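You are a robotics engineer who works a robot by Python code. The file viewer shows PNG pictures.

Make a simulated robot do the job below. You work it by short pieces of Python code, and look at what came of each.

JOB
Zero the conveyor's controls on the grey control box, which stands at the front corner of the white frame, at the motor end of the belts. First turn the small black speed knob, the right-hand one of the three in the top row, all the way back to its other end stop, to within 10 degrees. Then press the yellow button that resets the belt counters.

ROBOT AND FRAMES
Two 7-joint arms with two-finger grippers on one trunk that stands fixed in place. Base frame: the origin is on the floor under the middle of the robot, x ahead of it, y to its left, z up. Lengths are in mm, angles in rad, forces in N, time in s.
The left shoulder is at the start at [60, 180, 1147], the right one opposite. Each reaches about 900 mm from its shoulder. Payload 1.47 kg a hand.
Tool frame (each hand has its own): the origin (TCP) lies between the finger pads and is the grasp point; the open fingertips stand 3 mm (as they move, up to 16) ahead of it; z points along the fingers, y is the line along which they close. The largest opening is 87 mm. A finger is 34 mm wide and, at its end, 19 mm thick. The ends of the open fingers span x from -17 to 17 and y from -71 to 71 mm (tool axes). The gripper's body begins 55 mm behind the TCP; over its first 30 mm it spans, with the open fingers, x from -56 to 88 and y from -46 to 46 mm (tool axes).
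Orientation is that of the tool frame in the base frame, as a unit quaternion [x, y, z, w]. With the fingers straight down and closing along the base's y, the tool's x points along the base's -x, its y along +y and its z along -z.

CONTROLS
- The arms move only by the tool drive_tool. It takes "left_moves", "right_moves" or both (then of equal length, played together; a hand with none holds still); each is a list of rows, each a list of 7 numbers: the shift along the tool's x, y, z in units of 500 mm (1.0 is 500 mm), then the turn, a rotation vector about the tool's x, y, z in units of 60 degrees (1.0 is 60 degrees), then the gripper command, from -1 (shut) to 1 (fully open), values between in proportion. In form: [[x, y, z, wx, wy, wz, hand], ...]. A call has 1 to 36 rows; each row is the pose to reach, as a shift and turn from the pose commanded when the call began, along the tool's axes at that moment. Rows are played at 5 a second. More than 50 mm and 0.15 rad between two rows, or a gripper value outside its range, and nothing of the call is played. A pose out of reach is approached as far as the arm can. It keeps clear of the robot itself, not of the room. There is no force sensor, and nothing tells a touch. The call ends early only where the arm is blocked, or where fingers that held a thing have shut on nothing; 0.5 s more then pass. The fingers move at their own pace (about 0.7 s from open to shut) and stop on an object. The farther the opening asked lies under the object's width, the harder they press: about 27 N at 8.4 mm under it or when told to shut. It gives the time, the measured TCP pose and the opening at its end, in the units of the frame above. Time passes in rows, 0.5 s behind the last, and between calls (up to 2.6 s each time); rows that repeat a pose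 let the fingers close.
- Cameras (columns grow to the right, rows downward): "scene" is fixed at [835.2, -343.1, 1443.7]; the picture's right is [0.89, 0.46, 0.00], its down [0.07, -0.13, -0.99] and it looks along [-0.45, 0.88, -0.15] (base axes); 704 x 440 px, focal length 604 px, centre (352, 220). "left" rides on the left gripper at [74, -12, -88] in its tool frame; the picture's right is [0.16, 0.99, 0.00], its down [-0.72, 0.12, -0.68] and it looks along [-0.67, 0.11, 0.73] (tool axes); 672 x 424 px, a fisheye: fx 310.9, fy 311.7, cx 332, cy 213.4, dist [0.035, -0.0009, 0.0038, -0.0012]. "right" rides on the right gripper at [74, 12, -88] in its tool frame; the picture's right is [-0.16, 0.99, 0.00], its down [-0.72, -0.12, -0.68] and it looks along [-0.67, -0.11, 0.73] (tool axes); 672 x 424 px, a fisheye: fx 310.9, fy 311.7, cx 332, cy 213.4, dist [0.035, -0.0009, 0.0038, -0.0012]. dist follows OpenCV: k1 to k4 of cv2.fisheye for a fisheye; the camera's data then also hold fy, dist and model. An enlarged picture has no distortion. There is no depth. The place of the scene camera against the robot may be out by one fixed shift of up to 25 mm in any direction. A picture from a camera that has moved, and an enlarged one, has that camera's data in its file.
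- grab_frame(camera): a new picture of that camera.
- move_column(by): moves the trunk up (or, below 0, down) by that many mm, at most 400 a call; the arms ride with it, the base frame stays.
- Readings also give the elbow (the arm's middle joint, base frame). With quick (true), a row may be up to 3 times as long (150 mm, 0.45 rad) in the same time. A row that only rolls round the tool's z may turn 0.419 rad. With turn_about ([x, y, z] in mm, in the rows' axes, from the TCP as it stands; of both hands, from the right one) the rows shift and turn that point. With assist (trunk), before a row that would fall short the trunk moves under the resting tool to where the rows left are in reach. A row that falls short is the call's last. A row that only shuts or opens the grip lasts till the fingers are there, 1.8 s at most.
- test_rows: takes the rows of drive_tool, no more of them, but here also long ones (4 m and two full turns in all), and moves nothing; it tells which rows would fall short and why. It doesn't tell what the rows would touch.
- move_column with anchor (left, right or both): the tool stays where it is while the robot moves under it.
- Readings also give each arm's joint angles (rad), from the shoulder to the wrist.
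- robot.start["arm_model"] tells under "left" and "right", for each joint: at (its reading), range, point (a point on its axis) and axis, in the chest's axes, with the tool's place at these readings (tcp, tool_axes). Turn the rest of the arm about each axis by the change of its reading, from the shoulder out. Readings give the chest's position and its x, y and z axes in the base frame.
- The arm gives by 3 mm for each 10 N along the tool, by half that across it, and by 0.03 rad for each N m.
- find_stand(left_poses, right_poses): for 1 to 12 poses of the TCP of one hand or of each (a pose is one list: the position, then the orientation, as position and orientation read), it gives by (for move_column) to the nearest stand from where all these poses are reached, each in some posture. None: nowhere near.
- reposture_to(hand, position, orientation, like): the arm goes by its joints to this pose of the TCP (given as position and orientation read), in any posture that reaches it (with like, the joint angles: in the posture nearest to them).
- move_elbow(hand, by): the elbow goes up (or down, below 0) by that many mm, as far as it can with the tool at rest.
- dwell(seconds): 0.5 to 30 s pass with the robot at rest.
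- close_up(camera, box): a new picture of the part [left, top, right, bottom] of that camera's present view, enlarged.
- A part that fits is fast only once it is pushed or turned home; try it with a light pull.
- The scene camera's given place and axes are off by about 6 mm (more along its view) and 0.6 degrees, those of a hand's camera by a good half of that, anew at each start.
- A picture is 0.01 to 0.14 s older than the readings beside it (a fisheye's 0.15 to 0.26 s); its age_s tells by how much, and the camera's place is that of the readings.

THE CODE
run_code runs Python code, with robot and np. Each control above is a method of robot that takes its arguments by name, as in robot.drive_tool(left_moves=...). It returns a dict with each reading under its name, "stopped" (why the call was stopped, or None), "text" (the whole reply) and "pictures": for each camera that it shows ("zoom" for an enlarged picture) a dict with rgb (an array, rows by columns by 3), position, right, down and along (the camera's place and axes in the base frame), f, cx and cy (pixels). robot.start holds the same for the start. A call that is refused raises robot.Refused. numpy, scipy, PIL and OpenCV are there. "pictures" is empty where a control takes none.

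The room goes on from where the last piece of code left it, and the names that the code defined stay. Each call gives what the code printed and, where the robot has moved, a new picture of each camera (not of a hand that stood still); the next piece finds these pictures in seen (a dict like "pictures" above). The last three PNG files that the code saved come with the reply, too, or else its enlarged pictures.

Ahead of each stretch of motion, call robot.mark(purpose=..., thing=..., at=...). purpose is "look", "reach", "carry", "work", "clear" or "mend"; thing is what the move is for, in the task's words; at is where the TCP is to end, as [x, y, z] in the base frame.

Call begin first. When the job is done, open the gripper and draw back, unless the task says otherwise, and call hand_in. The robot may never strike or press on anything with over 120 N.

Request:
begin()

```text
The code runs in /workdir/runs/start0.
time: 0.0
left_position: [335.1, 367.0, 1335.7]
left_orientation: [0.0, 1.0, 0.0, 0.0]
left_grip_width: 86.6
left_joint angles: [0.098, -0.253, -0.045, 1.754, -0.358, 1.587, -0.157]
left_elbow: [6.2, 300.3, 1488.3]
right_position: [465.8, 13.7, 1361.6]
right_orientation: [-0.001, 1.0, 0.0, 0.0]
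right_grip_width: 86.5
right_joint angles: [-0.66, 0.408, 0.017, 1.283, -0.279, 1.672, 0.681]
right_elbow: [201.7, -184.3, 1486.0]
trunk travel left (down, up): [-146.0, 84.0]
chest position: [30.3, -0.1, 1146.1]
chest axes: [[1.0, 0.0004, 0.0], [-0.0004, 1.0, 0.0], [0.0, 0.0, 1.0]]
at 0 s; pictures: scene, right, left
```

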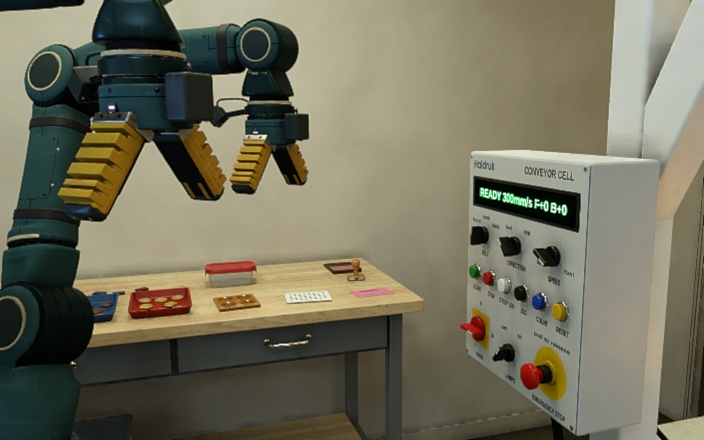

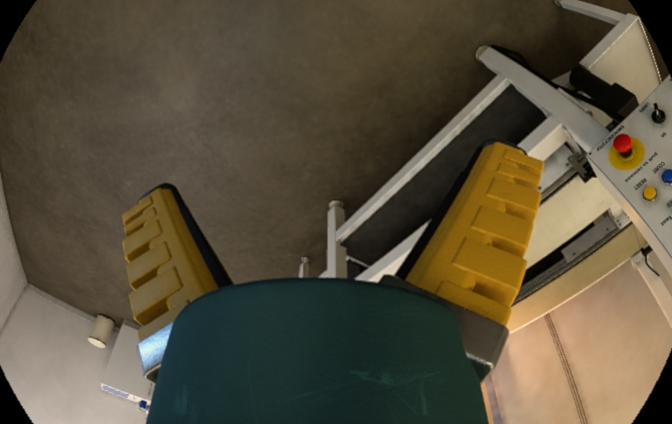

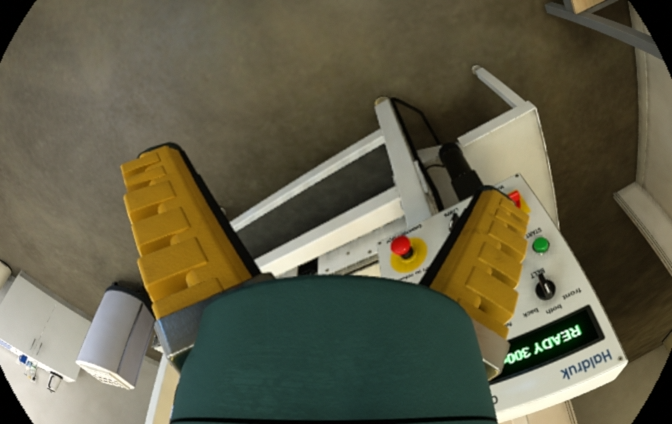

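```python
import json
from PIL import Image
print(robot.start.keys())
for k,v in robot.start['pictures'].items():
    print(k,{a:(b if a!='rgb' else b.shape) for a,b in v.items()})
print(robot.start['arm_model'])
z1=robot.close_up(camera='scene',box=[440,140,680,440])
z2=robot.close_up(camera='scene',box=[500,230,600,340])
for z in (z1,z2):
    print(z['text']); print({a:(b if a!='rgb' else b.shape) for a,b in z['pictures']['zoom'].items()})
```

```text
dict_keys(['stopped', 'text', 'time', 'left_position', 'left_orientation', 'left_grip_width', 'left_joint angles', 'left_elbow', 'right_position', 'right_orientation', 'right_grip_width', 'right_joint angles', 'right_elbow', 'trunk travel left (down, up)', 'chest position', 'chest axes', 'pictures', 'arm_model'])
scene {'position': array([ 835.2, -343.1, 1443.7]), 'right': array([0.8904, 0.4552, 0.    ]), 'down': array([ 0.0677, -0.1324, -0.9889]), 'along': array([-0.4501,  0.8805, -0.1487]), 'f': 604.4, 'cx': 352.0, 'cy': 220.0, 'age_s': 0.018, 'rgb': (440, 704, 3)}
right {'position': array([ 390.3,   25.9, 1449.5]), 'right': array([ 0.1565,  0.9877, -0.0016]), 'down': array([ 0.7246, -0.1137,  0.6797]), 'along': array([ 0.6712, -0.1075, -0.7334]), 'f': 310.9, 'cx': 332.0, 'cy': 213.4, 'fy': 311.7, 'dist': array([ 0.035 , -0.0009,  0.0038, -0.0012]), 'model': 'fisheye', 'age_s': 0.232, 'rgb': (424, 672, 3)}
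left {'position': array([ 260.9,  353.9, 1424.6]), 'right': array([-1.584e-01,  9.874e-01, -8.000e-04]), 'down': array([0.7235, 0.1167, 0.6805]), 'along': array([ 0.672 ,  0.1071, -0.7328]), 'f': 310.9, 'cx': 332.0, 'cy': 213.4, 'fy': 311.7, 'dist': array([ 0.035 , -0.0009,  0.0038, -0.0012]), 'model': 'fisheye', 'age_s': 0.251, 'rgb': (424, 672, 3)}
{'left': {'at': [0.09756, -0.2522, -0.0452, 1.75371, -0.35779, 1.58738, -0.15708], 'range': [[-2.25147, 2.25147], [-1.46608, 2.05949], [-2.56563, 2.56563], [0.03491, 2.56563], [-2.86234, 2.86234], [-2.00713, 2.00713], [-3.00197, 3.00197]], 'point': [[30.0, 122.9, -155.6], [30.0, 179.7, 0.0], [2.9, 213.5, 100.3], [-24.5, 300.4, 341.2], [79.1, 330.1, 378.1], [304.7, 365.8, 381.8], [304.7, 365.8, 311.8]], 'axis': [[0.0, 0.3429, 0.9394], [-0.0975, 0.9349, -0.3413], [0.2484, -0.3092, -0.918], [-0.1409, 0.9261, -0.35], [-0.9876, -0.1564, -0.0164], [-0.1565, 0.9877, 0.0002], [0.0002, -0.0002, 1.0]], 'slides': [False, False, False, False, False, False, False], 'tcp': [304.7, 365.8, 189.4], 'tool_axes': [[-1.0, -0.0001, 0.0002], [-0.0001, 1.0, 0.0002], [-0.0002, 0.0002, -1.0]]}, 'right': {'at': [-0.66061, 0.40876, 0.01815, 1.28282, -0.2789, 1.6715, 0.68033], 'range': [[-2.25147, 2.25147], [-1.46608, 2.05949], [-2.56563, 2.56563], [0.03491, 2.56563], [-2.86234, 2.86234], [-2.00713, 2.00713], [-3.00197, 3.00197]], 'point': [[30.0, -122.9, -155.6], [30.0, -179.7, 0.0], [64.3, -189.0, 103.3], [171.0, -185.4, 337.6], [257.8, -128.4, 384.3], [434.5, 14.7, 407.3], [434.5, 14.7, 337.3]], 'axis': [[0.0, 0.3429, -0.9394], [-0.6136, 0.7418, 0.2708], [0.3138, -0.0856, 0.9456], [-0.6266, 0.7296, 0.274], [0.7731, 0.6263, 0.1004], [-0.6295, 0.777, 0.0001], [-0.0001, 0.0001, -1.0]], 'slides': [False, False, False, False, False, False, False], 'tcp':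 [434.4, 14.7, 214.9], 'tool_axes': [[-1.0, -0.0006, 0.0001], [-0.0006, 1.0, 0.0001], [-0.0001, 0.0001, -1.0]]}}
1.47 times; it has an f, cx and cy of its own
{'position': array([ 835.2, -343.1, 1443.7]), 'right': array([0.8904, 0.4552, 0.    ]), 'down': array([ 0.0677, -0.1324, -0.9889]), 'along': array([-0.4501,  0.8805, -0.1487]), 'f': 886.5, 'cx': 187.7, 'cy': 117.3, 'age_s': 0.018, 'rgb': (440, 704, 3)}
4.00 times; it has an f, cx and cy of its own
{'position': array([ 835.2, -343.1, 1443.7]), 'right': array([0.8904, 0.4552, 0.    ]), 'down': array([ 0.0677, -0.1324, -0.9889]), 'along': array([-0.4501,  0.8805, -0.1487]), 'f': 2417.8, 'cx': -440.0, 'cy': -40.0, 'age_s': 0.018, 'rgb': (440, 704, 3)}
at 0 s; pictures: 002_zoom.png, 003_zoom.png
```

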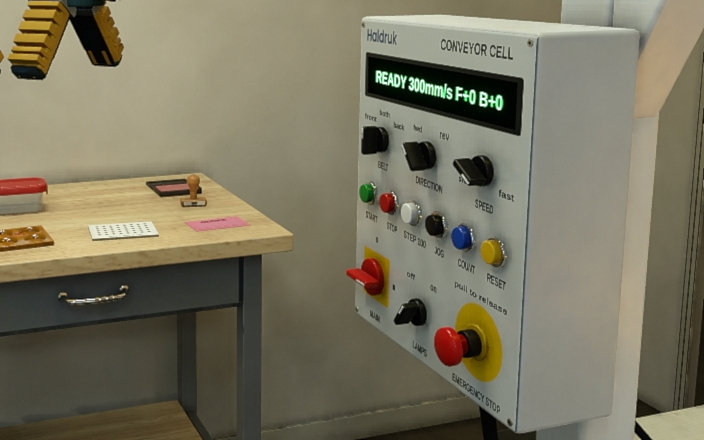

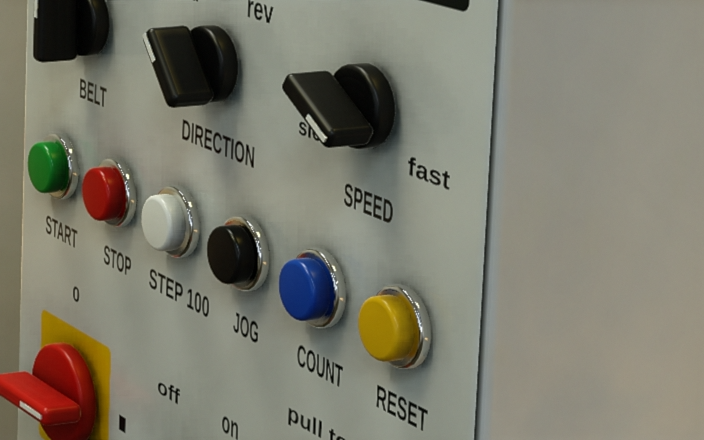

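```python
zs=robot.close_up(camera='scene',box=[515,235,585,290])
zl=robot.close_up(camera='left',box=[370,160,650,424])
zr=robot.close_up(camera='right',box=[560,70,672,250])
for z in (zs,zl,zr):
    print(z['text']); print({a:(b if a!='rgb' else b.shape) for a,b in z['pictures']['zoom'].items()})
```

```text
8.00 times; it has an f, cx and cy of its own
{'position': array([ 835.2, -343.1, 1443.7]), 'right': array([0.8904, 0.4552, 0.    ]), 'down': array([ 0.0677, -0.1324, -0.9889]), 'along': array([-0.4501,  0.8805, -0.1487]), 'f': 4835.6, 'cx': -1232.0, 'cy': -120.0, 'age_s': 0.018, 'rgb': (440, 704, 3)}
0.90 times; it has an f, cx and cy of its own
{'position': array([ 260.9,  353.9, 1424.6]), 'right': array([-1.584e-01,  9.874e-01, -8.000e-04]), 'down': array([0.7235, 0.1167, 0.6805]), 'along': array([ 0.672 ,  0.1071, -0.7328]), 'f': 279.8, 'cx': 71.9, 'cy': 71.9, 'age_s': 0.251, 'rgb': (672, 672, 3)}
0.93 times; it has an f, cx and cy of its own
{'position': array([ 390.3,   25.9, 1449.5]), 'right': array([ 0.1565,  0.9877, -0.0016]), 'down': array([ 0.7246, -0.1137,  0.6797]), 'along': array([ 0.6712, -0.1075, -0.7334]), 'f': 288.0, 'cx': 54.2, 'cy': 617.5, 'age_s': 0.232, 'rgb': (672, 672, 3)}
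at 0 s; pictures: 004_zoom.png, 005_zoom.png, 006_zoom.png
```

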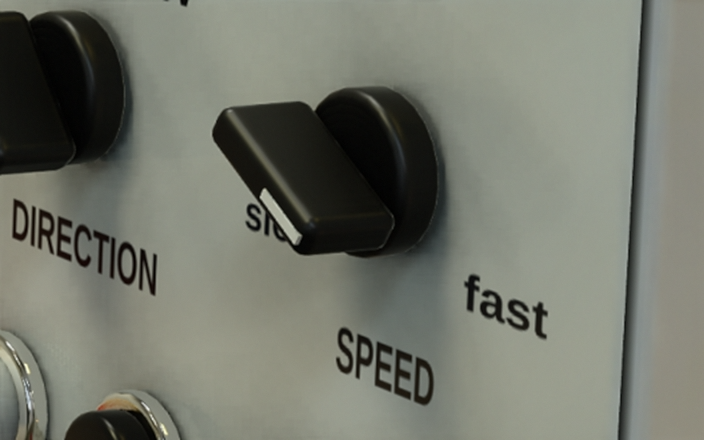

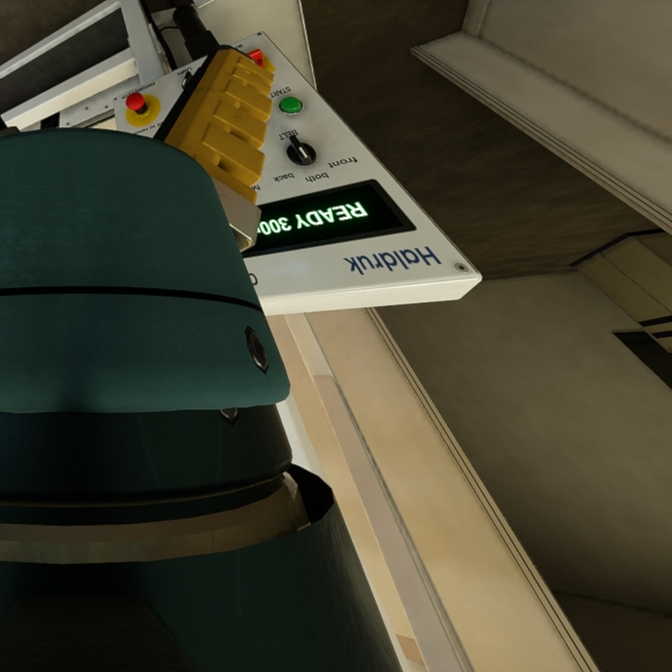

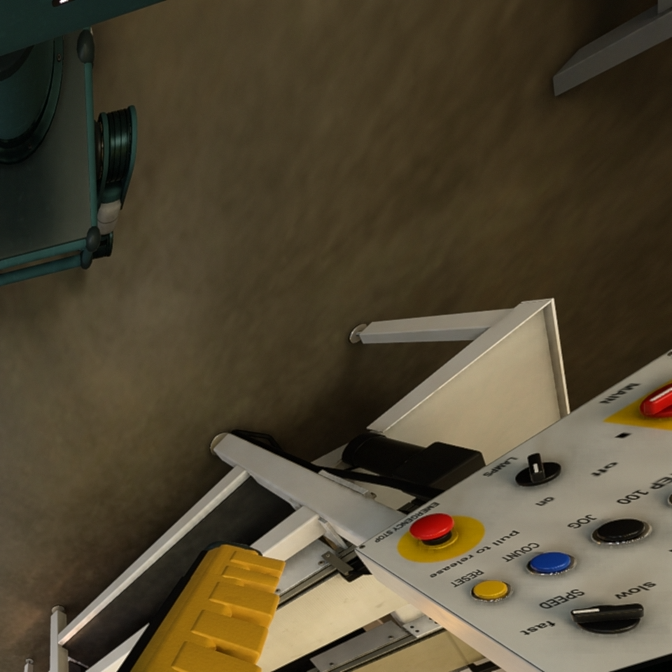

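```python
def cu(cam,box):
    z=robot.close_up(camera=cam,box=box); p=z['pictures']['zoom']
    print(cam,box,z['text'],p['f'],p['cx'],p['cy'],p['rgb'].shape)
    return p
A=cu('right',[585,120,672,230])
B=cu('left',[500,160,640,400])
C=cu('left',[370,215,440,285])
```

```text
right [585, 120, 672, 230] 2.67 times; it has an f, cx and cy of its own 830.1 -848.7 508.7 (672, 672, 3)
left [500, 160, 640, 400] 1.68 times; it has an f, cx and cy of its own 523.7 -268.7 130.7 (672, 672, 3)
left [370, 215, 440, 285] 8.06 times; it has an f, cx and cy of its own 2506.8 -277.3 25.6 (672, 672, 3)
at 0 s; pictures: 007_zoom.png, 008_zoom.png, 009_zoom.png
```

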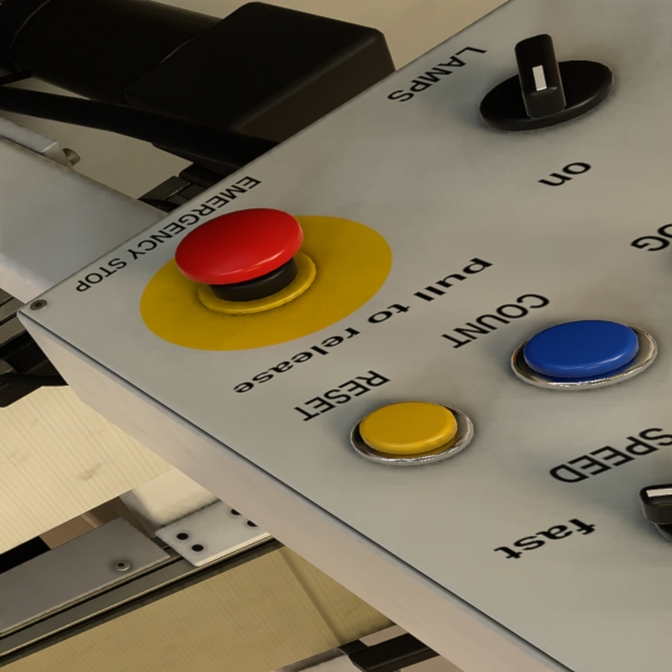

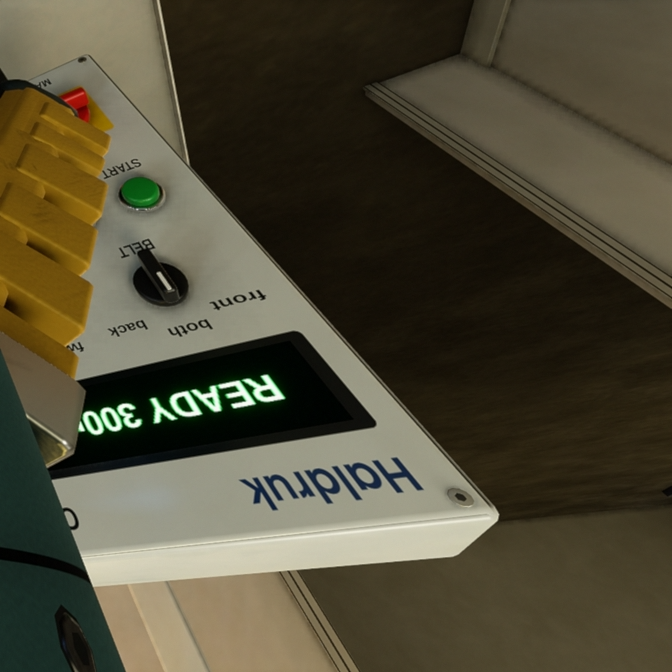

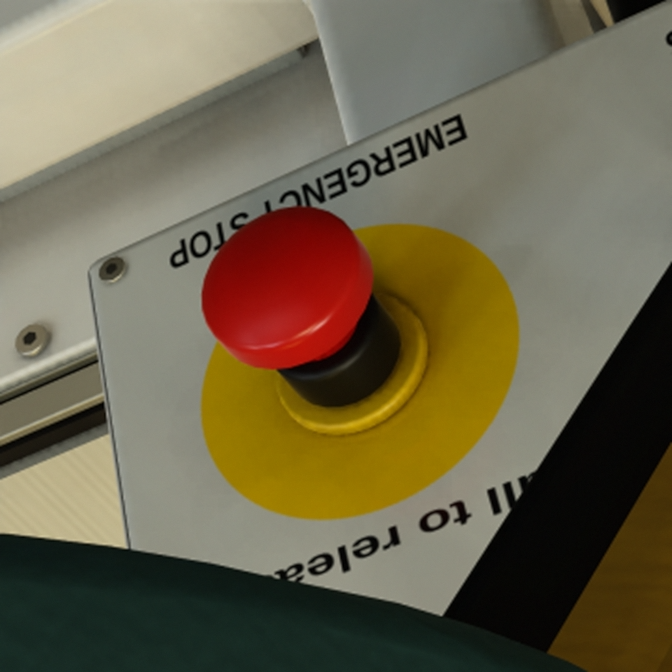

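```python
S1=cu('scene',[460,140,620,240])
S2=cu('scene',[450,340,610,440])
D=cu('right',[640,190,672,250])
```

```text
scene [460, 140, 620, 240] 4.40 times; it has an f, cx and cy of its own 2659.6 -475.2 352.0 (440, 704, 3)
scene [450, 340, 610, 440] 4.40 times; it has an f, cx and cy of its own 2659.6 -431.2 -528.0 (440, 704, 3)
right [640, 190, 672, 250] 6.47 times; it has an f, cx and cy of its own 2010.9 -2864.3 266.7 (672, 672, 3)
at 0 s; pictures: 010_zoom.png, 011_zoom.png, 012_zoom.png
```

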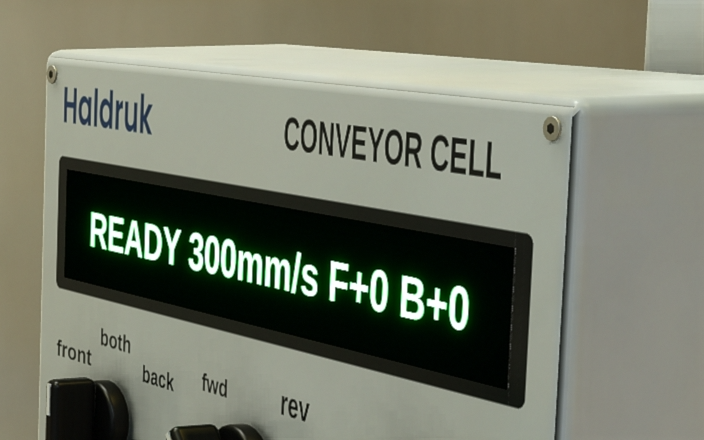

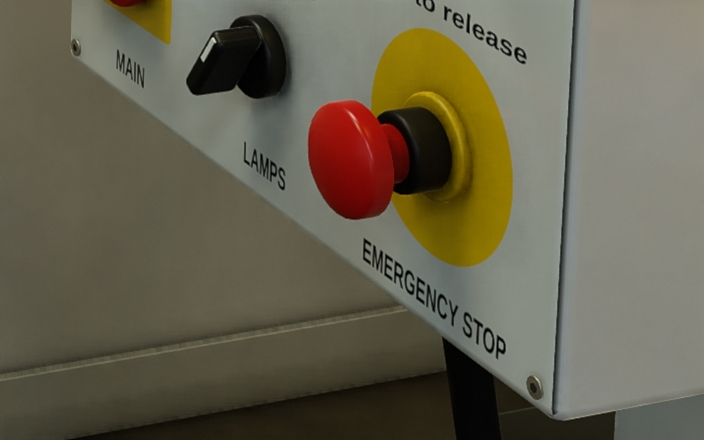

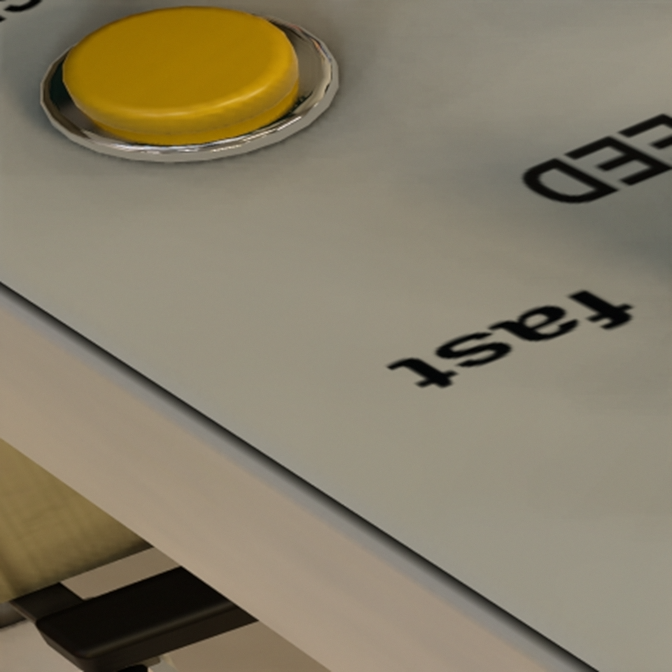

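```python
def ray(p,u,v):
    d=p['along']+p['right']*(u-p['cx'])/p['f']+p['down']*(v-p['cy'])/p['f']
    return np.array(p['position'],float),d/np.linalg.norm(d)
def tri(*rs):
    M=np.zeros((3,3));b=np.zeros(3)
    for o,d in rs:
        P=np.eye(3)-np.outer(d,d);M+=P;b+=P@o
    x=np.linalg.solve(M,b)
    return x,[round(float(np.linalg.norm(np.cross(x-o,d))),1) for o,d in rs]
def proj(p,x):
    d=np.array(x)-p['position']; z=d@p['along']
    return np.array([p['cx']+p['f']*(d@p['right'])/z,p['cy']+p['f']*(d@p['down'])/z])
Z2=z2['pictures']['zoom'];ZS=zs['pictures']['zoom'];ZR=zr['pictures']['zoom']
np.set_printoptions(precision=3,suppress=True,linewidth=150)
print('BR',tri(ray(A,39,305),ray(C,112,269),ray(S2,534,387)), tri(ray(A,39,305),ray(C,112,269)))
print('TL',tri(ray(B,460,497),ray(S1,52,73)))
print('BL',tri(ray(B,83,59),ray(S2,75,46)))
print('estop',tri(ray(A,239,243),ray(C,285,275),ray(S2,338,160)),tri(ray(A,239,243),ray(C,285,275)))
print('green',tri(ray(B,140,190),ray(Z2,43,167)))
print('yellow',tri(ray(A,408,425),ray(Z2,382,328)))
print('blue',tri(ray(A,581,345),ray(Z2,301,290)))
print('knobmark',tri(ray(ZR,587,610),ray(ZS,280,217)))
```

```text
BR (array([734.438, 534.14 , 995.063]), [11.9, 8.2, 19.9]) (array([733.947, 532.918, 982.941]), [1.6, 1.6])
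TL (array([ 515.773,  767.367, 1374.762]), [18.4, 18.4])
BL (array([ 513.058,  753.737, 1006.014]), [16.6, 16.6])
estop (array([ 665.913,  548.521, 1055.698]), [11.1, 8.8, 19.6]) (array([ 665.886,  548.361, 1043.212]), [0.8, 0.8])
green (array([ 529.086,  728.221, 1167.429]), [17.2, 17.2])
yellow (array([ 707.876,  553.774, 1163.396]), [16.3, 16.3])
blue (array([ 672.132,  590.327, 1163.157]), [16.7, 16.7])
knobmark (array([ 681.91 ,  554.626, 1234.963]), [16.4, 16.4])
at 0 s; pictures: none, as the robot has not moved
```

```python
from scipy.optimize import least_squares
from scipy.spatial.transform import Rotation as Rot
import cv2
obs={ 'BR':[('r',A,39,305),('l',C,112,269),('s',S2,534,387)],
 'TL':[('l',B,460,497),('s',S1,52,73)],
 'BL':[('l',B,83,59),('s',S2,75,46)],
 'TR':[('s',S1,551,128)],
 'estop':[('r',A,239,243),('l',C,285,275),('s',S2,338,160)],
 'green':[('l',B,140,190),('s',Z2,43,167)],
 'yellow':[('r',A,408,425),('s',Z2,382,328)],
 'blue':[('r',A,581,345),('s',Z2,301,290)],
 'mark':[('r',ZR,587,610),('s',ZS,280,217)]}
def frame(yaw):
    u=np.array([np.cos(yaw),np.sin(yaw),0]); w=np.array([0,0,1.]); n=np.cross(u,w)
    return u,w,n
def pts(x):
    O=x[:3];u,w,n=frame(x[3]);W,H=x[4:6]
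    P={'BR':O+u*W/2-w*H/2,'BL':O-u*W/2-w*H/2,'TL':O-u*W/2+w*H/2,'TR':O+u*W/2+w*H/2}
    L=lambda a,b,c:O+u*a+w*b+n*c
    P['estop']=L(*x[6:9]);P['green']=L(x[9],x[12],x[13]);P['yellow']=L(x[10],x[12],x[13]);P['blue']=L(x[11],x[12],x[13]);P['mark']=L(*x[14:17])
    return P
def adj(p,c):
    q=dict(p);R=Rot.from_rotvec(c[3:6]).as_matrix()
    q['position']=p['position']+c[:3]
    for k in('right','down','along'):q[k]=R@p[k]
    return q
def res(x):
    P=pts(x);cs={'s':x[17:23],'l':x[23:29],'r':x[29:35]};r=[]
    for k,os_ in obs.items():
        for c,p,a,b in os_:
            s=1.5 if k in('BR','BL','TL','TR') else (3 if k!='estop' else 6)
            r+=list((proj(adj(p,cs[c]),P[k])-[a,b])/s)
    r+=list(cs['s'][:3]/15)+list(cs['s'][3:]/0.007)
    for c in 'lr': r+=list(cs[c][:3]/2.5)+list(cs[c][3:]/0.005)
    return np.array(r)
x0=np.r_[620,645,1170,-0.78,310,370,90,-120,45,-120,120,70,-20,15,90,50,35,np.zeros(18)]
sol=least_squares(res,x0,x_scale='jac');x=sol.x
print(x[:17]);print(x[17:].reshape(3,6));print(sol.cost);print(pts(x))
print(np.sqrt(np.diag(np.linalg.inv(sol.jac.T@sol.jac)))[:17])
O=x[:3];U,Wv,N=frame(x[3]);print(U,N)
def rect(p,a0,a1,b0,b1,h=0,s=4):
    aa,bb=np.meshgrid(np.arange(a0,a1,1/s),np.arange(b1,b0,-1/s))
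    X=O+aa[...,None]*U+bb[...,None]*Wv+h*N-p['position']
    z=X@p['along'];mx=p['cx']+p['f']*(X@p['right'])/z;my=p['cy']+p['f']*(X@p['down'])/z
    return cv2.remap(p['rgb'],mx.astype('f4'),my.astype('f4'),cv2.INTER_CUBIC)
cs_=x[17:23].copy();cr_=x[29:35].copy()
i1=rect(adj(Z2,cs_),10,170,-50,110);i2=rect(adj(ZR,cr_),10,170,-50,110)
Image.fromarray(np.hstack([i1,i2])).save('r0.png')
i1=rect(adj(ZS,cs_),50,130,15,95,h=x[16],s=8);i2=rect(adj(ZR,cr_),50,130,15,95,h=x[16],s=8)
Image.fromarray(np.hstack([i1,i2])).save('r1.png')
```

```text
[ 623.976  648.63  1169.08    -0.791  319.528  378.267  100.554 -128.477   38.24  -128.301  125.8     74.617  -22.667    8.325  107.116   49.638
   26.971]
[[ -1.828   1.091 -19.704  -0.014   0.001   0.005]
 [ -0.657  -0.15    0.7     0.003   0.004  -0.002]
 [  0.707   0.12   -0.152   0.001  -0.001  -0.001]]
5.051915516201627
{'BR': array([736.351, 535.069, 979.946]), 'BL': array([511.6  , 762.192, 979.946]), 'TL': array([ 511.6  ,  762.192, 1358.213]), 'TR': array([ 736.351,  535.069, 1358.213]), 'estop': array([ 667.522,  550.258, 1040.603]), 'green': array([ 527.813,  733.972, 1146.413]), 'yellow': array([ 706.543,  553.355, 1146.413]), 'blue': array([ 670.542,  589.736, 1146.413]), 'mark': array([ 680.148,  553.52 , 1218.717])}
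[4.677 6.471 4.176 0.006 4.243 5.088 1.855 2.346 2.011 2.521 2.186 1.862 0.979 1.296 3.218 1.296 2.204]
[ 0.703 -0.711  0.   ] [-0.711 -0.703  0.   ]
at 0 s; pictures: r0.png, r1.png
```

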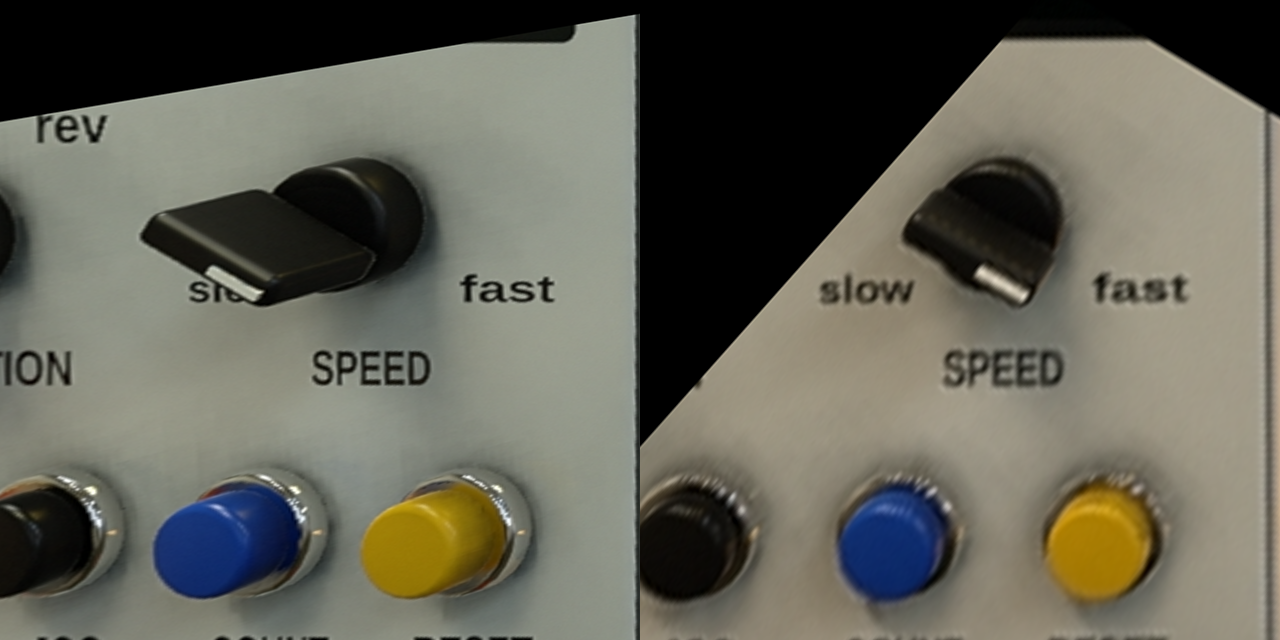

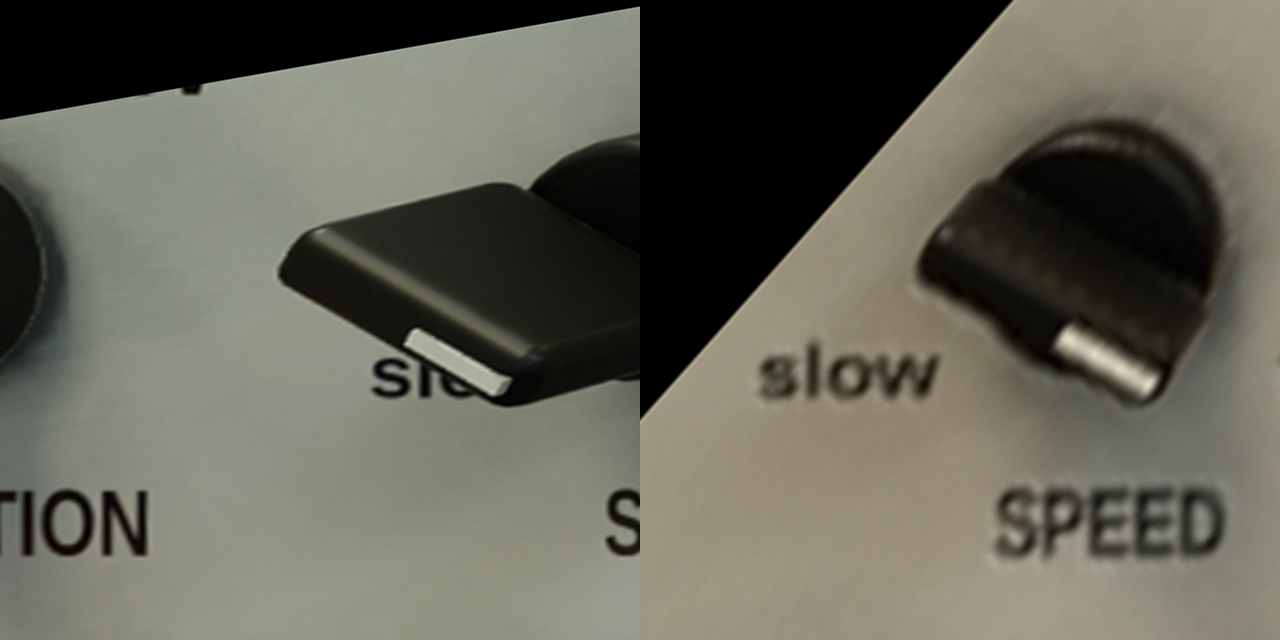

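```python
from scipy.spatial.transform import Slerp
def PL(a,b,h): return O+a*U+b*Wv+h*N
def Rtool(phi):   # tool x at phi degrees clockwise from up, as seen facing the panel
    t=np.radians(phi);xa=np.cos(t)*Wv+np.sin(t)*U;za=-N
    return Rot.from_matrix(np.c_[xa,np.cross(za,xa),za])
def rows_from(p0,R0,poses):
    out=[]
    for p,R,g in poses:
        out.append(list(R0.inv().apply(p-p0)/500)+list((R0.inv()*R).as_rotvec()/np.radians(60))+[g])
    return [[float(v) for v in r] for r in out]
p0=np.array(robot.start['left_position']);R0=Rot.from_quat(robot.start['left_orientation'])
pre=PL(101.5,55,105);R1=Rtool(-60)
print(pre,R1.as_quat(),(R0.inv()*R1).magnitude(),(R0.inv()*Rtool(120)).magnitude())
sl=Slerp([0,1],Rot.concatenate([R0,R1]))
def prof(n,k=3):
    v=np.minimum(np.minimum(np.arange(1,n+1),np.arange(n,0,-1))/k,1.0);return np.cumsum(v)/v.sum()
ss=prof(20)
poses=[(p0+(pre-p0)*s,sl(min(s,1)),1-1.0*s) for s in ss]
rows=rows_from(p0,R0,poses)
print(robot.test_rows(left_moves=rows))
g=PL(101.5,55,27)
ext=poses+[(g,Rtool(a),0) for a in range(-60,-321,-20)]
print(robot.test_rows(left_moves=rows_from(p0,R0,ext)))
print(robot.find_stand(left_poses=[list(g)+list(Rtool(a).as_quat()) for a in (-60,-180,-300)]))
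```

```text
[ 620.734  502.628 1224.08 ] [0.432 0.56  0.701 0.094] 1.9531744187737485 2.2483284167466637
{'stopped': None, 'text': 'every row is in reach', 'every row is in reach': '', 'pictures': {}}
{'stopped': None, 'text': 'left hand would fall short: row 31, 32, 33, 34 (row 31: joint 5, 7 at its end (1 is at the shoulder); short by 2.0 mm and 0.105 rad; another posture of the arm reaches the last pose; with assist the robot looks for a place from which the rows are in reach)', 'left hand would fall short': 'row 31, 32, 33, 34 (row 31: joint 5, 7 at its end (1 is at the shoulder); short by 2.0 mm and 0.105 rad; another posture of the arm reaches the last pose; with assist the robot looks for a place from which the rows are in reach)', 'pictures': {}}
{'stopped': None, 'text': 'by: 0.0', 'by': 0.0, 'pictures': {}}
at 0 s; pictures: scene
```

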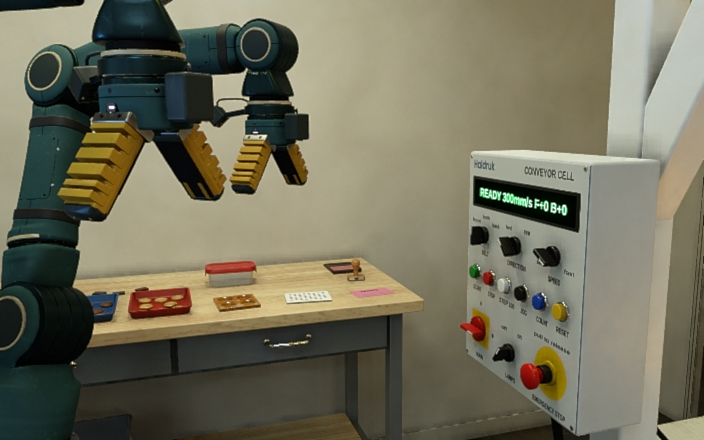

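```python
am=robot.start['arm_model']['left']
CH=np.array(robot.start['chest position']);CA=np.array(robot.start['chest axes']).T
rng_=np.array(am['range'])
def fk(q,ch=None,allp=False):
    ch=CH if ch is None else ch
    R=np.eye(3);t=np.zeros(3);P=[]
    for i in range(7):
        a=np.array(am['axis'][i]);a=a/np.linalg.norm(a);c=np.array(am['point'][i])
        P.append(ch+CA@(R@c+t))
        Ri=Rot.from_rotvec(a*(q[i]-am['at'][i])).as_matrix()
        t=R@(c-Ri@c)+t;R=R@Ri
    p=ch+CA@(R@np.array(am['tcp'])+t);Rt=Rot.from_matrix(CA@R@np.array(am['tool_axes']).T)
    return (p,Rt,P) if allp else (p,Rt)
def ik(p,R,q0,ch=None):
    def r(q):
        pp,RR=fk(q,ch);return np.r_[(pp-p),(RR*R.inv()).as_rotvec()*300,(q-q0)*1.0]
    s=least_squares(r,np.clip(q0,rng_[:,0]+1e-4,rng_[:,1]-1e-4),bounds=(rng_[:,0],rng_[:,1]));return s.x,np.linalg.norm(s.fun[:6])
q0=np.array(robot.start['left_joint angles']);print(fk(q0)[0])
for st in (-60,120):
    sl=Slerp([0,1],Rot.concatenate([R0,Rtool(st)]))
    poses=[(p0+(pre-p0)*s,sl(min(s,1)),1-1.0*s) for s in ss]
    ext=poses+[(g,Rtool(a),0) for a in range(st,st-261,-20)]
    q=q0.copy()
    for i,(p,R,_) in enumerate(ext):
        q,e=ik(p,R,q)
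        if i%2==0: print(i,q,round(e,1),fk(q,allp=True)[2][3])
    print(robot.test_rows(left_moves=rows_from(p0,R0,ext))['text'])
```

```text
[ 334.667  365.947 1335.614]
0 [ 0.096 -0.242 -0.041  1.753 -0.386  1.571 -0.169] 0.0 [   9.536  300.763 1487.727]
2 [ 0.086 -0.197 -0.016  1.768 -0.529  1.484 -0.198] 0.0 [  25.843  302.318 1489.199]
4 [ 0.08  -0.146  0.007  1.801 -0.711  1.371 -0.213] 0.0 [  44.425  303.569 1490.107]
6 [ 0.079 -0.095  0.02   1.843 -0.909  1.254 -0.201] 0.0 [  62.944  304.631 1490.075]
8 [ 0.085 -0.041  0.021  1.889 -1.134  1.14  -0.156] 0.0 [  82.615  305.973 1488.865]
10 [ 0.098  0.02   0.008  1.932 -1.394  1.041 -0.071] 0.0 [ 104.633  308.011 1485.95 ]
12 [ 0.117  0.091 -0.017  1.962 -1.693  0.969  0.052] 0.0 [ 129.905  311.139 1480.468]
14 [ 0.15   0.174 -0.047  1.972 -2.021  0.939  0.2  ] 0.0 [ 158.652  316.042 1471.147]
16 [ 0.198  0.27  -0.075  1.952 -2.354  0.954  0.345] 0.0 [ 189.977  323.795 1456.475]
18 [ 0.247  0.358 -0.096  1.908 -2.617  0.993  0.444] 0.0 [ 216.745  332.705 1439.394]
20 [ 0.314  0.52  -0.115  1.597 -2.678  0.836  0.445] 0.0 [ 261.507  347.451 1401.586]
22 [ 0.444  0.518  0.066  1.597 -2.686  0.867  1.06 ] 0.0 [ 253.339  365.632 1395.219]
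24 [ 0.574  0.528  0.247  1.597 -2.698  0.898  1.676] 0.0 [ 245.589  383.635 1386.872]
26 [ 0.705  0.552  0.435  1.597 -2.714  0.931  2.286] 0.0 [ 237.838  402.57  1375.663]
28 [ 0.84   0.596  0.638  1.597 -2.737  0.968  2.881] 0.0 [ 229.764  423.649 1359.777]
30 [ 1.177  0.973  1.385  1.588 -2.862  1.118  3.002] 10.4 [ 210.923  499.232 1241.419]
32 [ 1.186  1.378  1.934  1.567 -2.862  1.136  3.002] 57.5 [ 225.715  504.634 1115.695]
left hand would fall short: row 31, 32, 33, 34 (row 31: joint 5, 7 at its end (1 is at the shoulder); short by 2.0 mm and 0.105 rad; another posture of the arm reaches the last pose; with assist the robot looks for a place from which the rows are in reach)
0 [ 0.103 -0.252 -0.054  1.755 -0.35   1.55  -0.145] 0.0 [   5.623  300.334 1487.276]
2 [ 0.123 -0.259 -0.088  1.785 -0.312  1.353 -0.064] 0.0 [   2.97   300.033 1486.947]
4 [ 0.147 -0.264 -0.122  1.841 -0.275  1.094  0.039] 0.0 [   1.183  299.584 1486.8  ]
6 [ 0.176 -0.256 -0.144  1.91  -0.254  0.811  0.155] 0.0 [   3.89   299.365 1487.335]
8 [ 0.224 -0.226 -0.14   1.982 -0.262  0.509  0.306] 0.0 [  14.831  299.469 1488.926]
10 [ 0.402 -0.165 -0.007  2.043 -0.382  0.192  0.585] 0.0 [  39.095  296.748 1492.205]
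12 [ 1.423 -0.129  0.939  2.078 -0.045 -0.14   0.472] 0.0 [  86.389  277.035 1497.922]
14 [ 1.361  0.1    1.025  2.072  0.481 -0.52  -0.024] 0.0 [ 103.057  348.103 1468.171]
16 [ 1.207  0.338  0.995  2.014  0.473 -0.887 -0.026] 0.0 [ 139.286  407.39  1421.455]
18 [ 1.09   0.516  0.958  1.919  0.412 -1.138  0.022] 0.0 [ 179.094  436.629 1377.976]
20 [ 0.994  0.685  0.896  1.596  0.363 -1.019 -0.064] 0.0 [ 220.09   452.067 1330.939]
22 [ 1.111  0.814  1.141  1.596  0.305 -1.072  0.457] 0.0 [ 212.935  479.164 1290.674]
24 [ 1.184  0.996  1.387  1.596  0.22  -1.126  0.933] 0.0 [ 210.955  501.54  1233.248]
26 [ 1.2    1.21   1.621  1.596  0.114 -1.164  1.382] 0.0 [ 218.236  509.22  1164.599]
28 [ 1.163  1.429  1.846  1.596 -0.002 -1.178  1.821] 0.0 [ 235.644  496.886 1095.942]
30 [ 1.08   1.63   2.072  1.596 -0.116 -1.164  2.266] 0.0 [ 260.732  465.999 1037.794]
32 [ 0.961  1.796  2.305  1.596 -0.217 -1.127  2.726] 0.0 [289.288 422.796 996.628]
left hand would fall short: row 16, 17, 18, 19, 20, 21, 22, 23, 24, 25, 26, 27, 28, 29, 30, 31, 32, 33, 34 (row 16: joint 1 at its end (1 is at the shoulder); short by 12.0 mm and 0.07 rad; another posture of the arm reaches the last pose; with assist the robot looks for a place from which the rows are in reach)
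at 0 s; pictures: scene
```

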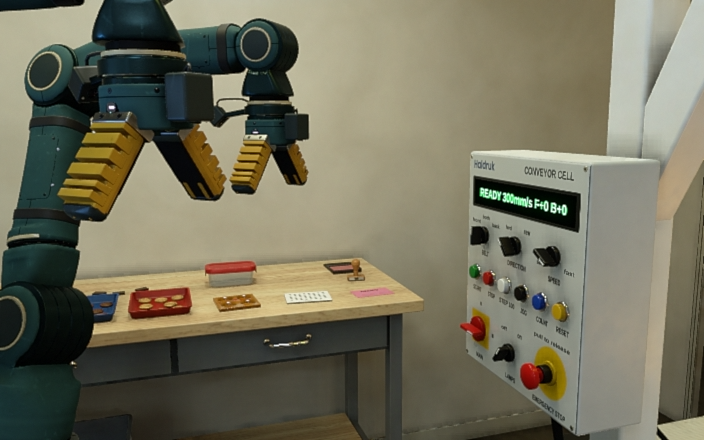

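```python
pre=PL(101.5,55,115)
qt,e=ik(pre,Rtool(-60),np.array([0.2,0.35,-0.15,1.9,0.45,-1.0,-2.65]));print(qt,e)
for s in np.linspace(0,1,11):
    q=q0+(qt-q0)*s;p,R,P=fk(q,allp=True)
    d=(pre-p0)/np.linalg.norm(pre-p0)
    print(round(s,1),p,'panel dist',round((p-O)@N),'off line',round(np.linalg.norm(np.cross(p-p0,d))),'elbow',P[3],'wrist',P[5],R.as_matrix()[:,2])
ss=prof(22)
poses=[]
for s in ss:
    p,R=fk(q0+(qt-q0)*s);poses.append((p,R,1-s))
print(max((poses[i][1].inv()*poses[i+1][1]).magnitude() for i in range(21)))
ext=poses+[(g,Rtool(a),0) for a in range(-60,-321,-20)]
print(robot.test_rows(left_moves=rows_from(p0,R0,ext))['text'])
```

```text
[ 0.201  0.362 -0.156  1.93   0.48  -1.014 -2.661] 0.00023486560543610314
0.0 [ 334.667  365.947 1335.614] panel dist 404 off line 1 elbow [   5.394  300.219 1487.279] wrist [ 334.526  365.879 1528.014] [ 0.001  0.001 -1.   ]
0.1 [ 395.614  356.806 1313.643] panel dist 368 off line 35 elbow [  27.567  303.271 1489.026] wrist [ 359.347  366.859 1502.326] [ 0.188 -0.052 -0.981]
0.2 [ 452.978  349.659 1297.149] panel dist 332 off line 65 elbow [  49.801  306.294 1489.319] wrist [ 381.983  367.54  1475.075] [ 0.369 -0.093 -0.925]
0.3 [ 505.376  347.281 1285.275] panel dist 296 off line 89 elbow [  72.007  309.28  1488.158] wrist [ 402.343  367.906 1446.447] [ 0.535 -0.107 -0.838]
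0.4 [ 551.328  351.701 1276.64 ] panel dist 260 off line 105 elbow [  94.092  312.217 1485.549] wrist [ 420.351  367.938 1416.636] [ 0.681 -0.084 -0.728]
0.5 [ 589.24   363.895 1269.626] panel dist 225 off line 111 elbow [ 115.967  315.093 1481.502] wrist [ 435.949  367.62  1385.84 ] [ 0.797 -0.019 -0.604]
0.6 [ 617.5    383.635 1262.725] panel dist 191 off line 105 elbow [ 137.542  317.894 1476.035] wrist [ 449.093  366.936 1354.257] [ 0.875  0.087 -0.476]
0.7 [ 634.668  409.484 1254.843] panel dist 161 off line 90 elbow [ 158.73   320.606 1469.17 ] wrist [ 459.758  365.872 1322.091] [ 0.909  0.227 -0.35 ]
0.8 [ 639.752  438.966 1245.519] panel dist 136 off line 66 elbow [ 179.445  323.212 1460.938] wrist [ 467.933  364.414 1289.542] [ 0.893  0.388 -0.229]
0.9 [ 632.497  468.858 1234.989] panel dist 120 off line 34 elbow [ 199.604  325.693 1451.372] wrist [ 473.625  362.551 1256.811] [ 0.826  0.553 -0.113]
1.0 [ 613.626  495.594 1224.08 ] panel dist 115 off line 0 elbow [ 219.127  328.033 1440.512] wrist [ 476.855  360.275 1224.095] [0.711 0.703 0.   ]
0.15888997082617104
left hand would fall short: row 36 (row 36: the arm is stretched; short by 1.0 mm and 3.648 rad; another posture of the arm reaches the last pose; with assist the robot looks for a place from which the rows are in reach)
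at 0 s; pictures: scene
```

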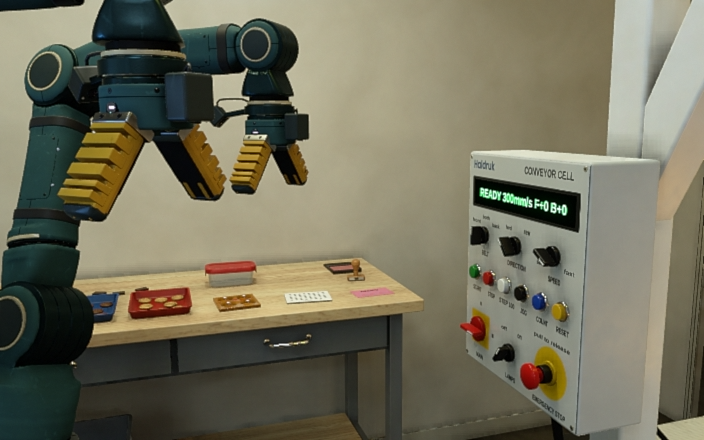

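```python
robot.mark(purpose='reach',thing='small black speed knob',at=[float(v) for v in g])
r=robot.reposture_to(hand='left',position=[float(v) for v in pre],orientation=[float(v) for v in Rtool(-60).as_quat()],like=[float(v) for v in qt])
print(r['text'])
```

```text
time: 4.1
left_position: [615.1, 495.6, 1224.9]
left_orientation: [0.433, 0.559, 0.7, 0.096]
left_grip_width: 86.6
left_joint angles: [0.183, 0.363, -0.178, 1.93, 0.476, -1.005, -2.649]
left_elbow: [219.1, 325.9, 1442.4]
right_position: [465.9, 13.7, 1361.6]
right_orientation: [-0.001, 1.0, 0.0, 0.0]
right_grip_width: 86.5
right_joint angles: [-0.661, 0.408, 0.019, 1.283, -0.279, 1.672, 0.681]
right_elbow: [201.7, -184.3, 1486.0]
trunk travel left (down, up): [-146.0, 84.0]
chest position: [30.4, -0.1, 1146.0]
chest axes: [[1.0, 0.0, -0.0001], [0.0, 1.0, 0.0], [0.0001, 0.0, 1.0]]
at 4 s; pictures: scene, left
```

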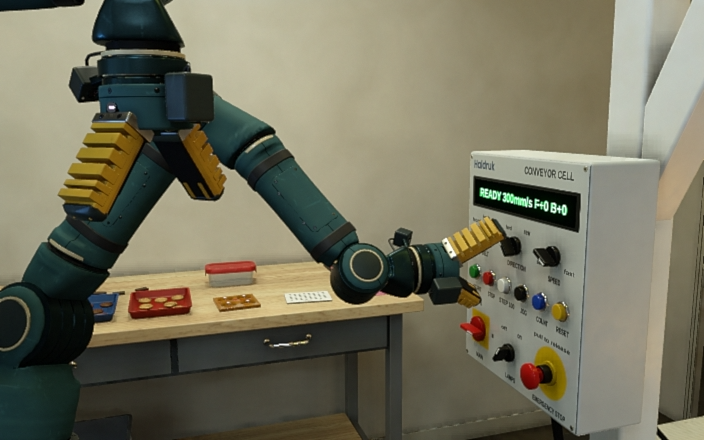

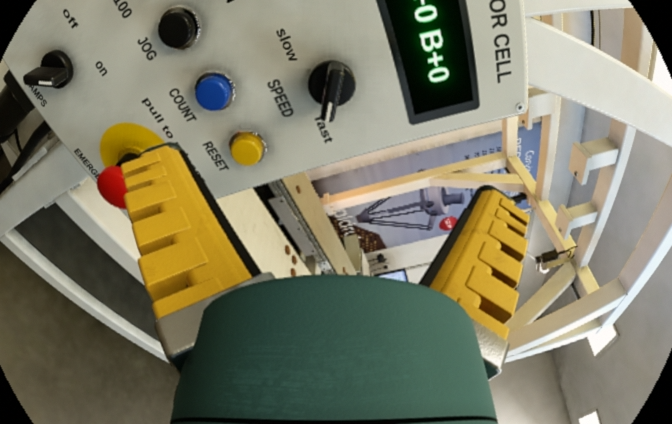

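```python
r1=r
E=cu('left',[160,20,400,190])
F=cu('left',[400,20,560,140])
G=cu('left',[290,50,375,135])
print(E['position'],E['along'])
```

```text
left [160, 20, 400, 190] 2.27 times; it has an f, cx and cy of its own 704.5 494.3 639.9 (672, 672, 3)
left [400, 20, 560, 140] 2.70 times; it has an f, cx and cy of its own 839.4 -189.5 802.3 (672, 672, 3)
left [290, 50, 375, 135] 6.78 times; it has an f, cx and cy of its own 2106.6 332.1 1212.1 (672, 672, 3)
[ 502.4  483.2 1250.3] [ 0.969  0.061 -0.241]
at 4 s; pictures: 024_zoom.png, 025_zoom.png, 026_zoom.png
```

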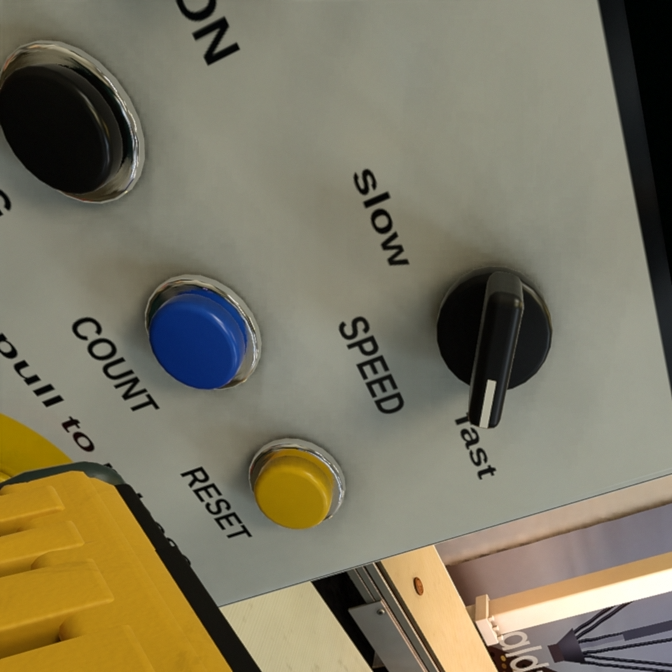

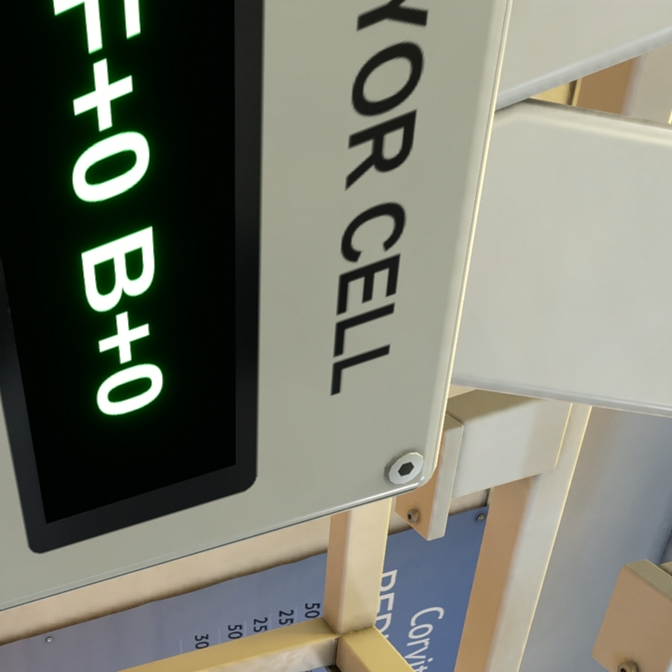

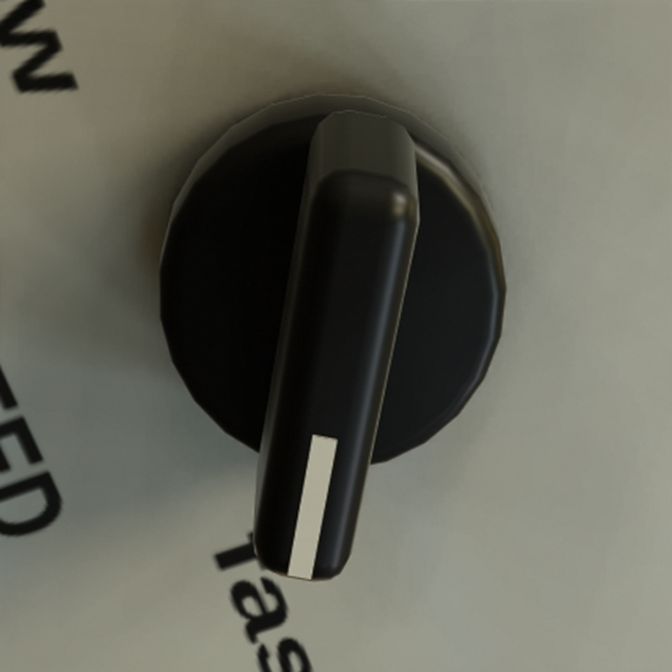

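```python
def adj2(p,c):   # correction in the camera's own axes
    M=np.c_[p['right'],p['down'],p['along']]
    return adj(p,np.r_[M@c[:3],M@c[3:]])
obs['TR']=[('s',S1,551,128),('l',F,405.5,468.5)]
obs['yellow']=[('r',A,408,425),('s',Z2,382,328),('l',E,291,493)]
obs['blue']=[('r',A,581,345),('s',Z2,301,290),('l',E,195,345)]
obs['mark']=[('r',ZR,587,610),('s',ZS,280,217),('l',G,312,508)]
def res(x):
    P=pts(x);cs={'s':x[17:23],'l':x[23:29],'r':x[29:35]};r=[]
    for k,os_ in obs.items():
        for c,p,a,b in os_:
            s=1.5 if k in('BR','BL','TL','TR') else (2.5 if k!='estop' else 8)
            s=np.hypot(s,p['f']*0.001*(c=='l'))
            r+=list((proj(adj2(p,cs[c]),P[k])-[a,b])/s)
    r+=list(cs['s'][:3]/15)+list(cs['s'][3:]/0.007)
    for c in 'lr': r+=list(cs[c][:3]/2.0)+list(cs[c][3:]/0.004)
    return np.array(r)
sol=least_squares(res,np.r_[x[:17],np.zeros(18)],x_scale='jac');x=sol.x
print(x[:17]);print(x[17:].reshape(3,6));print(sol.cost,sol.fun);print(pts(x))
print(np.sqrt(np.diag(np.linalg.inv(sol.jac.T@sol.jac)))[:17])
O=x[:3];U,Wv,N=frame(x[3]);print(U,N)
cs_,cl_,cr_=x[17:23].copy(),x[23:29].copy(),x[29:35].copy()
for nm,h in (('r0',-1.5),('r1',x[16])):
    Image.fromarray(np.hstack([rect(adj2(p,c),50,160,-50,90,h=h,s=5) for p,c in((Z2,cs_),(ZR,cr_),(E,cl_))])).save(nm+'.png')
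```

```text
[ 624.993  650.611 1169.77    -0.789  320.161  378.71   100.71  -128.378   38.389 -129.824  124.014   72.985  -23.649    6.616  108.615   50.257
   27.969]
[[ 2.025 18.114  4.116 -0.012 -0.008  0.006]
 [-0.513  1.654 -0.654  0.003  0.004  0.001]
 [ 0.272  0.688 -0.305 -0.002  0.001  0.001]]
10.201993824055258 [-0.315  0.57  -0.158 -0.603 -0.233 -0.047 -0.422  0.457 -0.559  0.467  0.449  0.624 -0.352 -0.109  0.526 -0.089 -0.02  -0.496 -0.178 -0.045  0.034
 -0.082  0.073 -0.216  1.179  0.038  1.229  0.581  0.733 -0.704  0.035  0.244  0.501  0.925  0.255  0.056 -0.089 -0.058 -0.257  0.477 -1.171  0.383
 -0.125 -0.381 -0.128 -0.093  0.135  1.208  0.274 -1.709 -1.152  0.888 -0.257  0.827 -0.327  0.682  1.056  0.158  0.136  0.344 -0.153 -0.594  0.285
  0.32 ]
{'BR': array([737.813, 537.043, 980.415]), 'BL': array([512.174, 764.179, 980.415]), 'TL': array([ 512.174,  764.179, 1359.125]), 'TR': array([ 737.813,  537.043, 1359.125]), 'estop': array([ 668.736,  552.108, 1041.392]), 'green': array([ 528.804,  738.051, 1146.121]), 'yellow': array([ 707.701,  557.968, 1146.121]), 'blue': array([ 671.737,  594.17 , 1146.121]), 'mark': array([ 681.699,  553.844, 1220.026])}
[2.038 1.298 1.234 0.006 1.127 1.766 1.643 2.306 2.579 1.631 0.917 0.901 0.699 0.821 0.741 0.496 0.635]
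[ 0.705 -0.709  0.   ] [-0.709 -0.705  0.   ]
at 4 s; pictures: r0.png, r1.png
```

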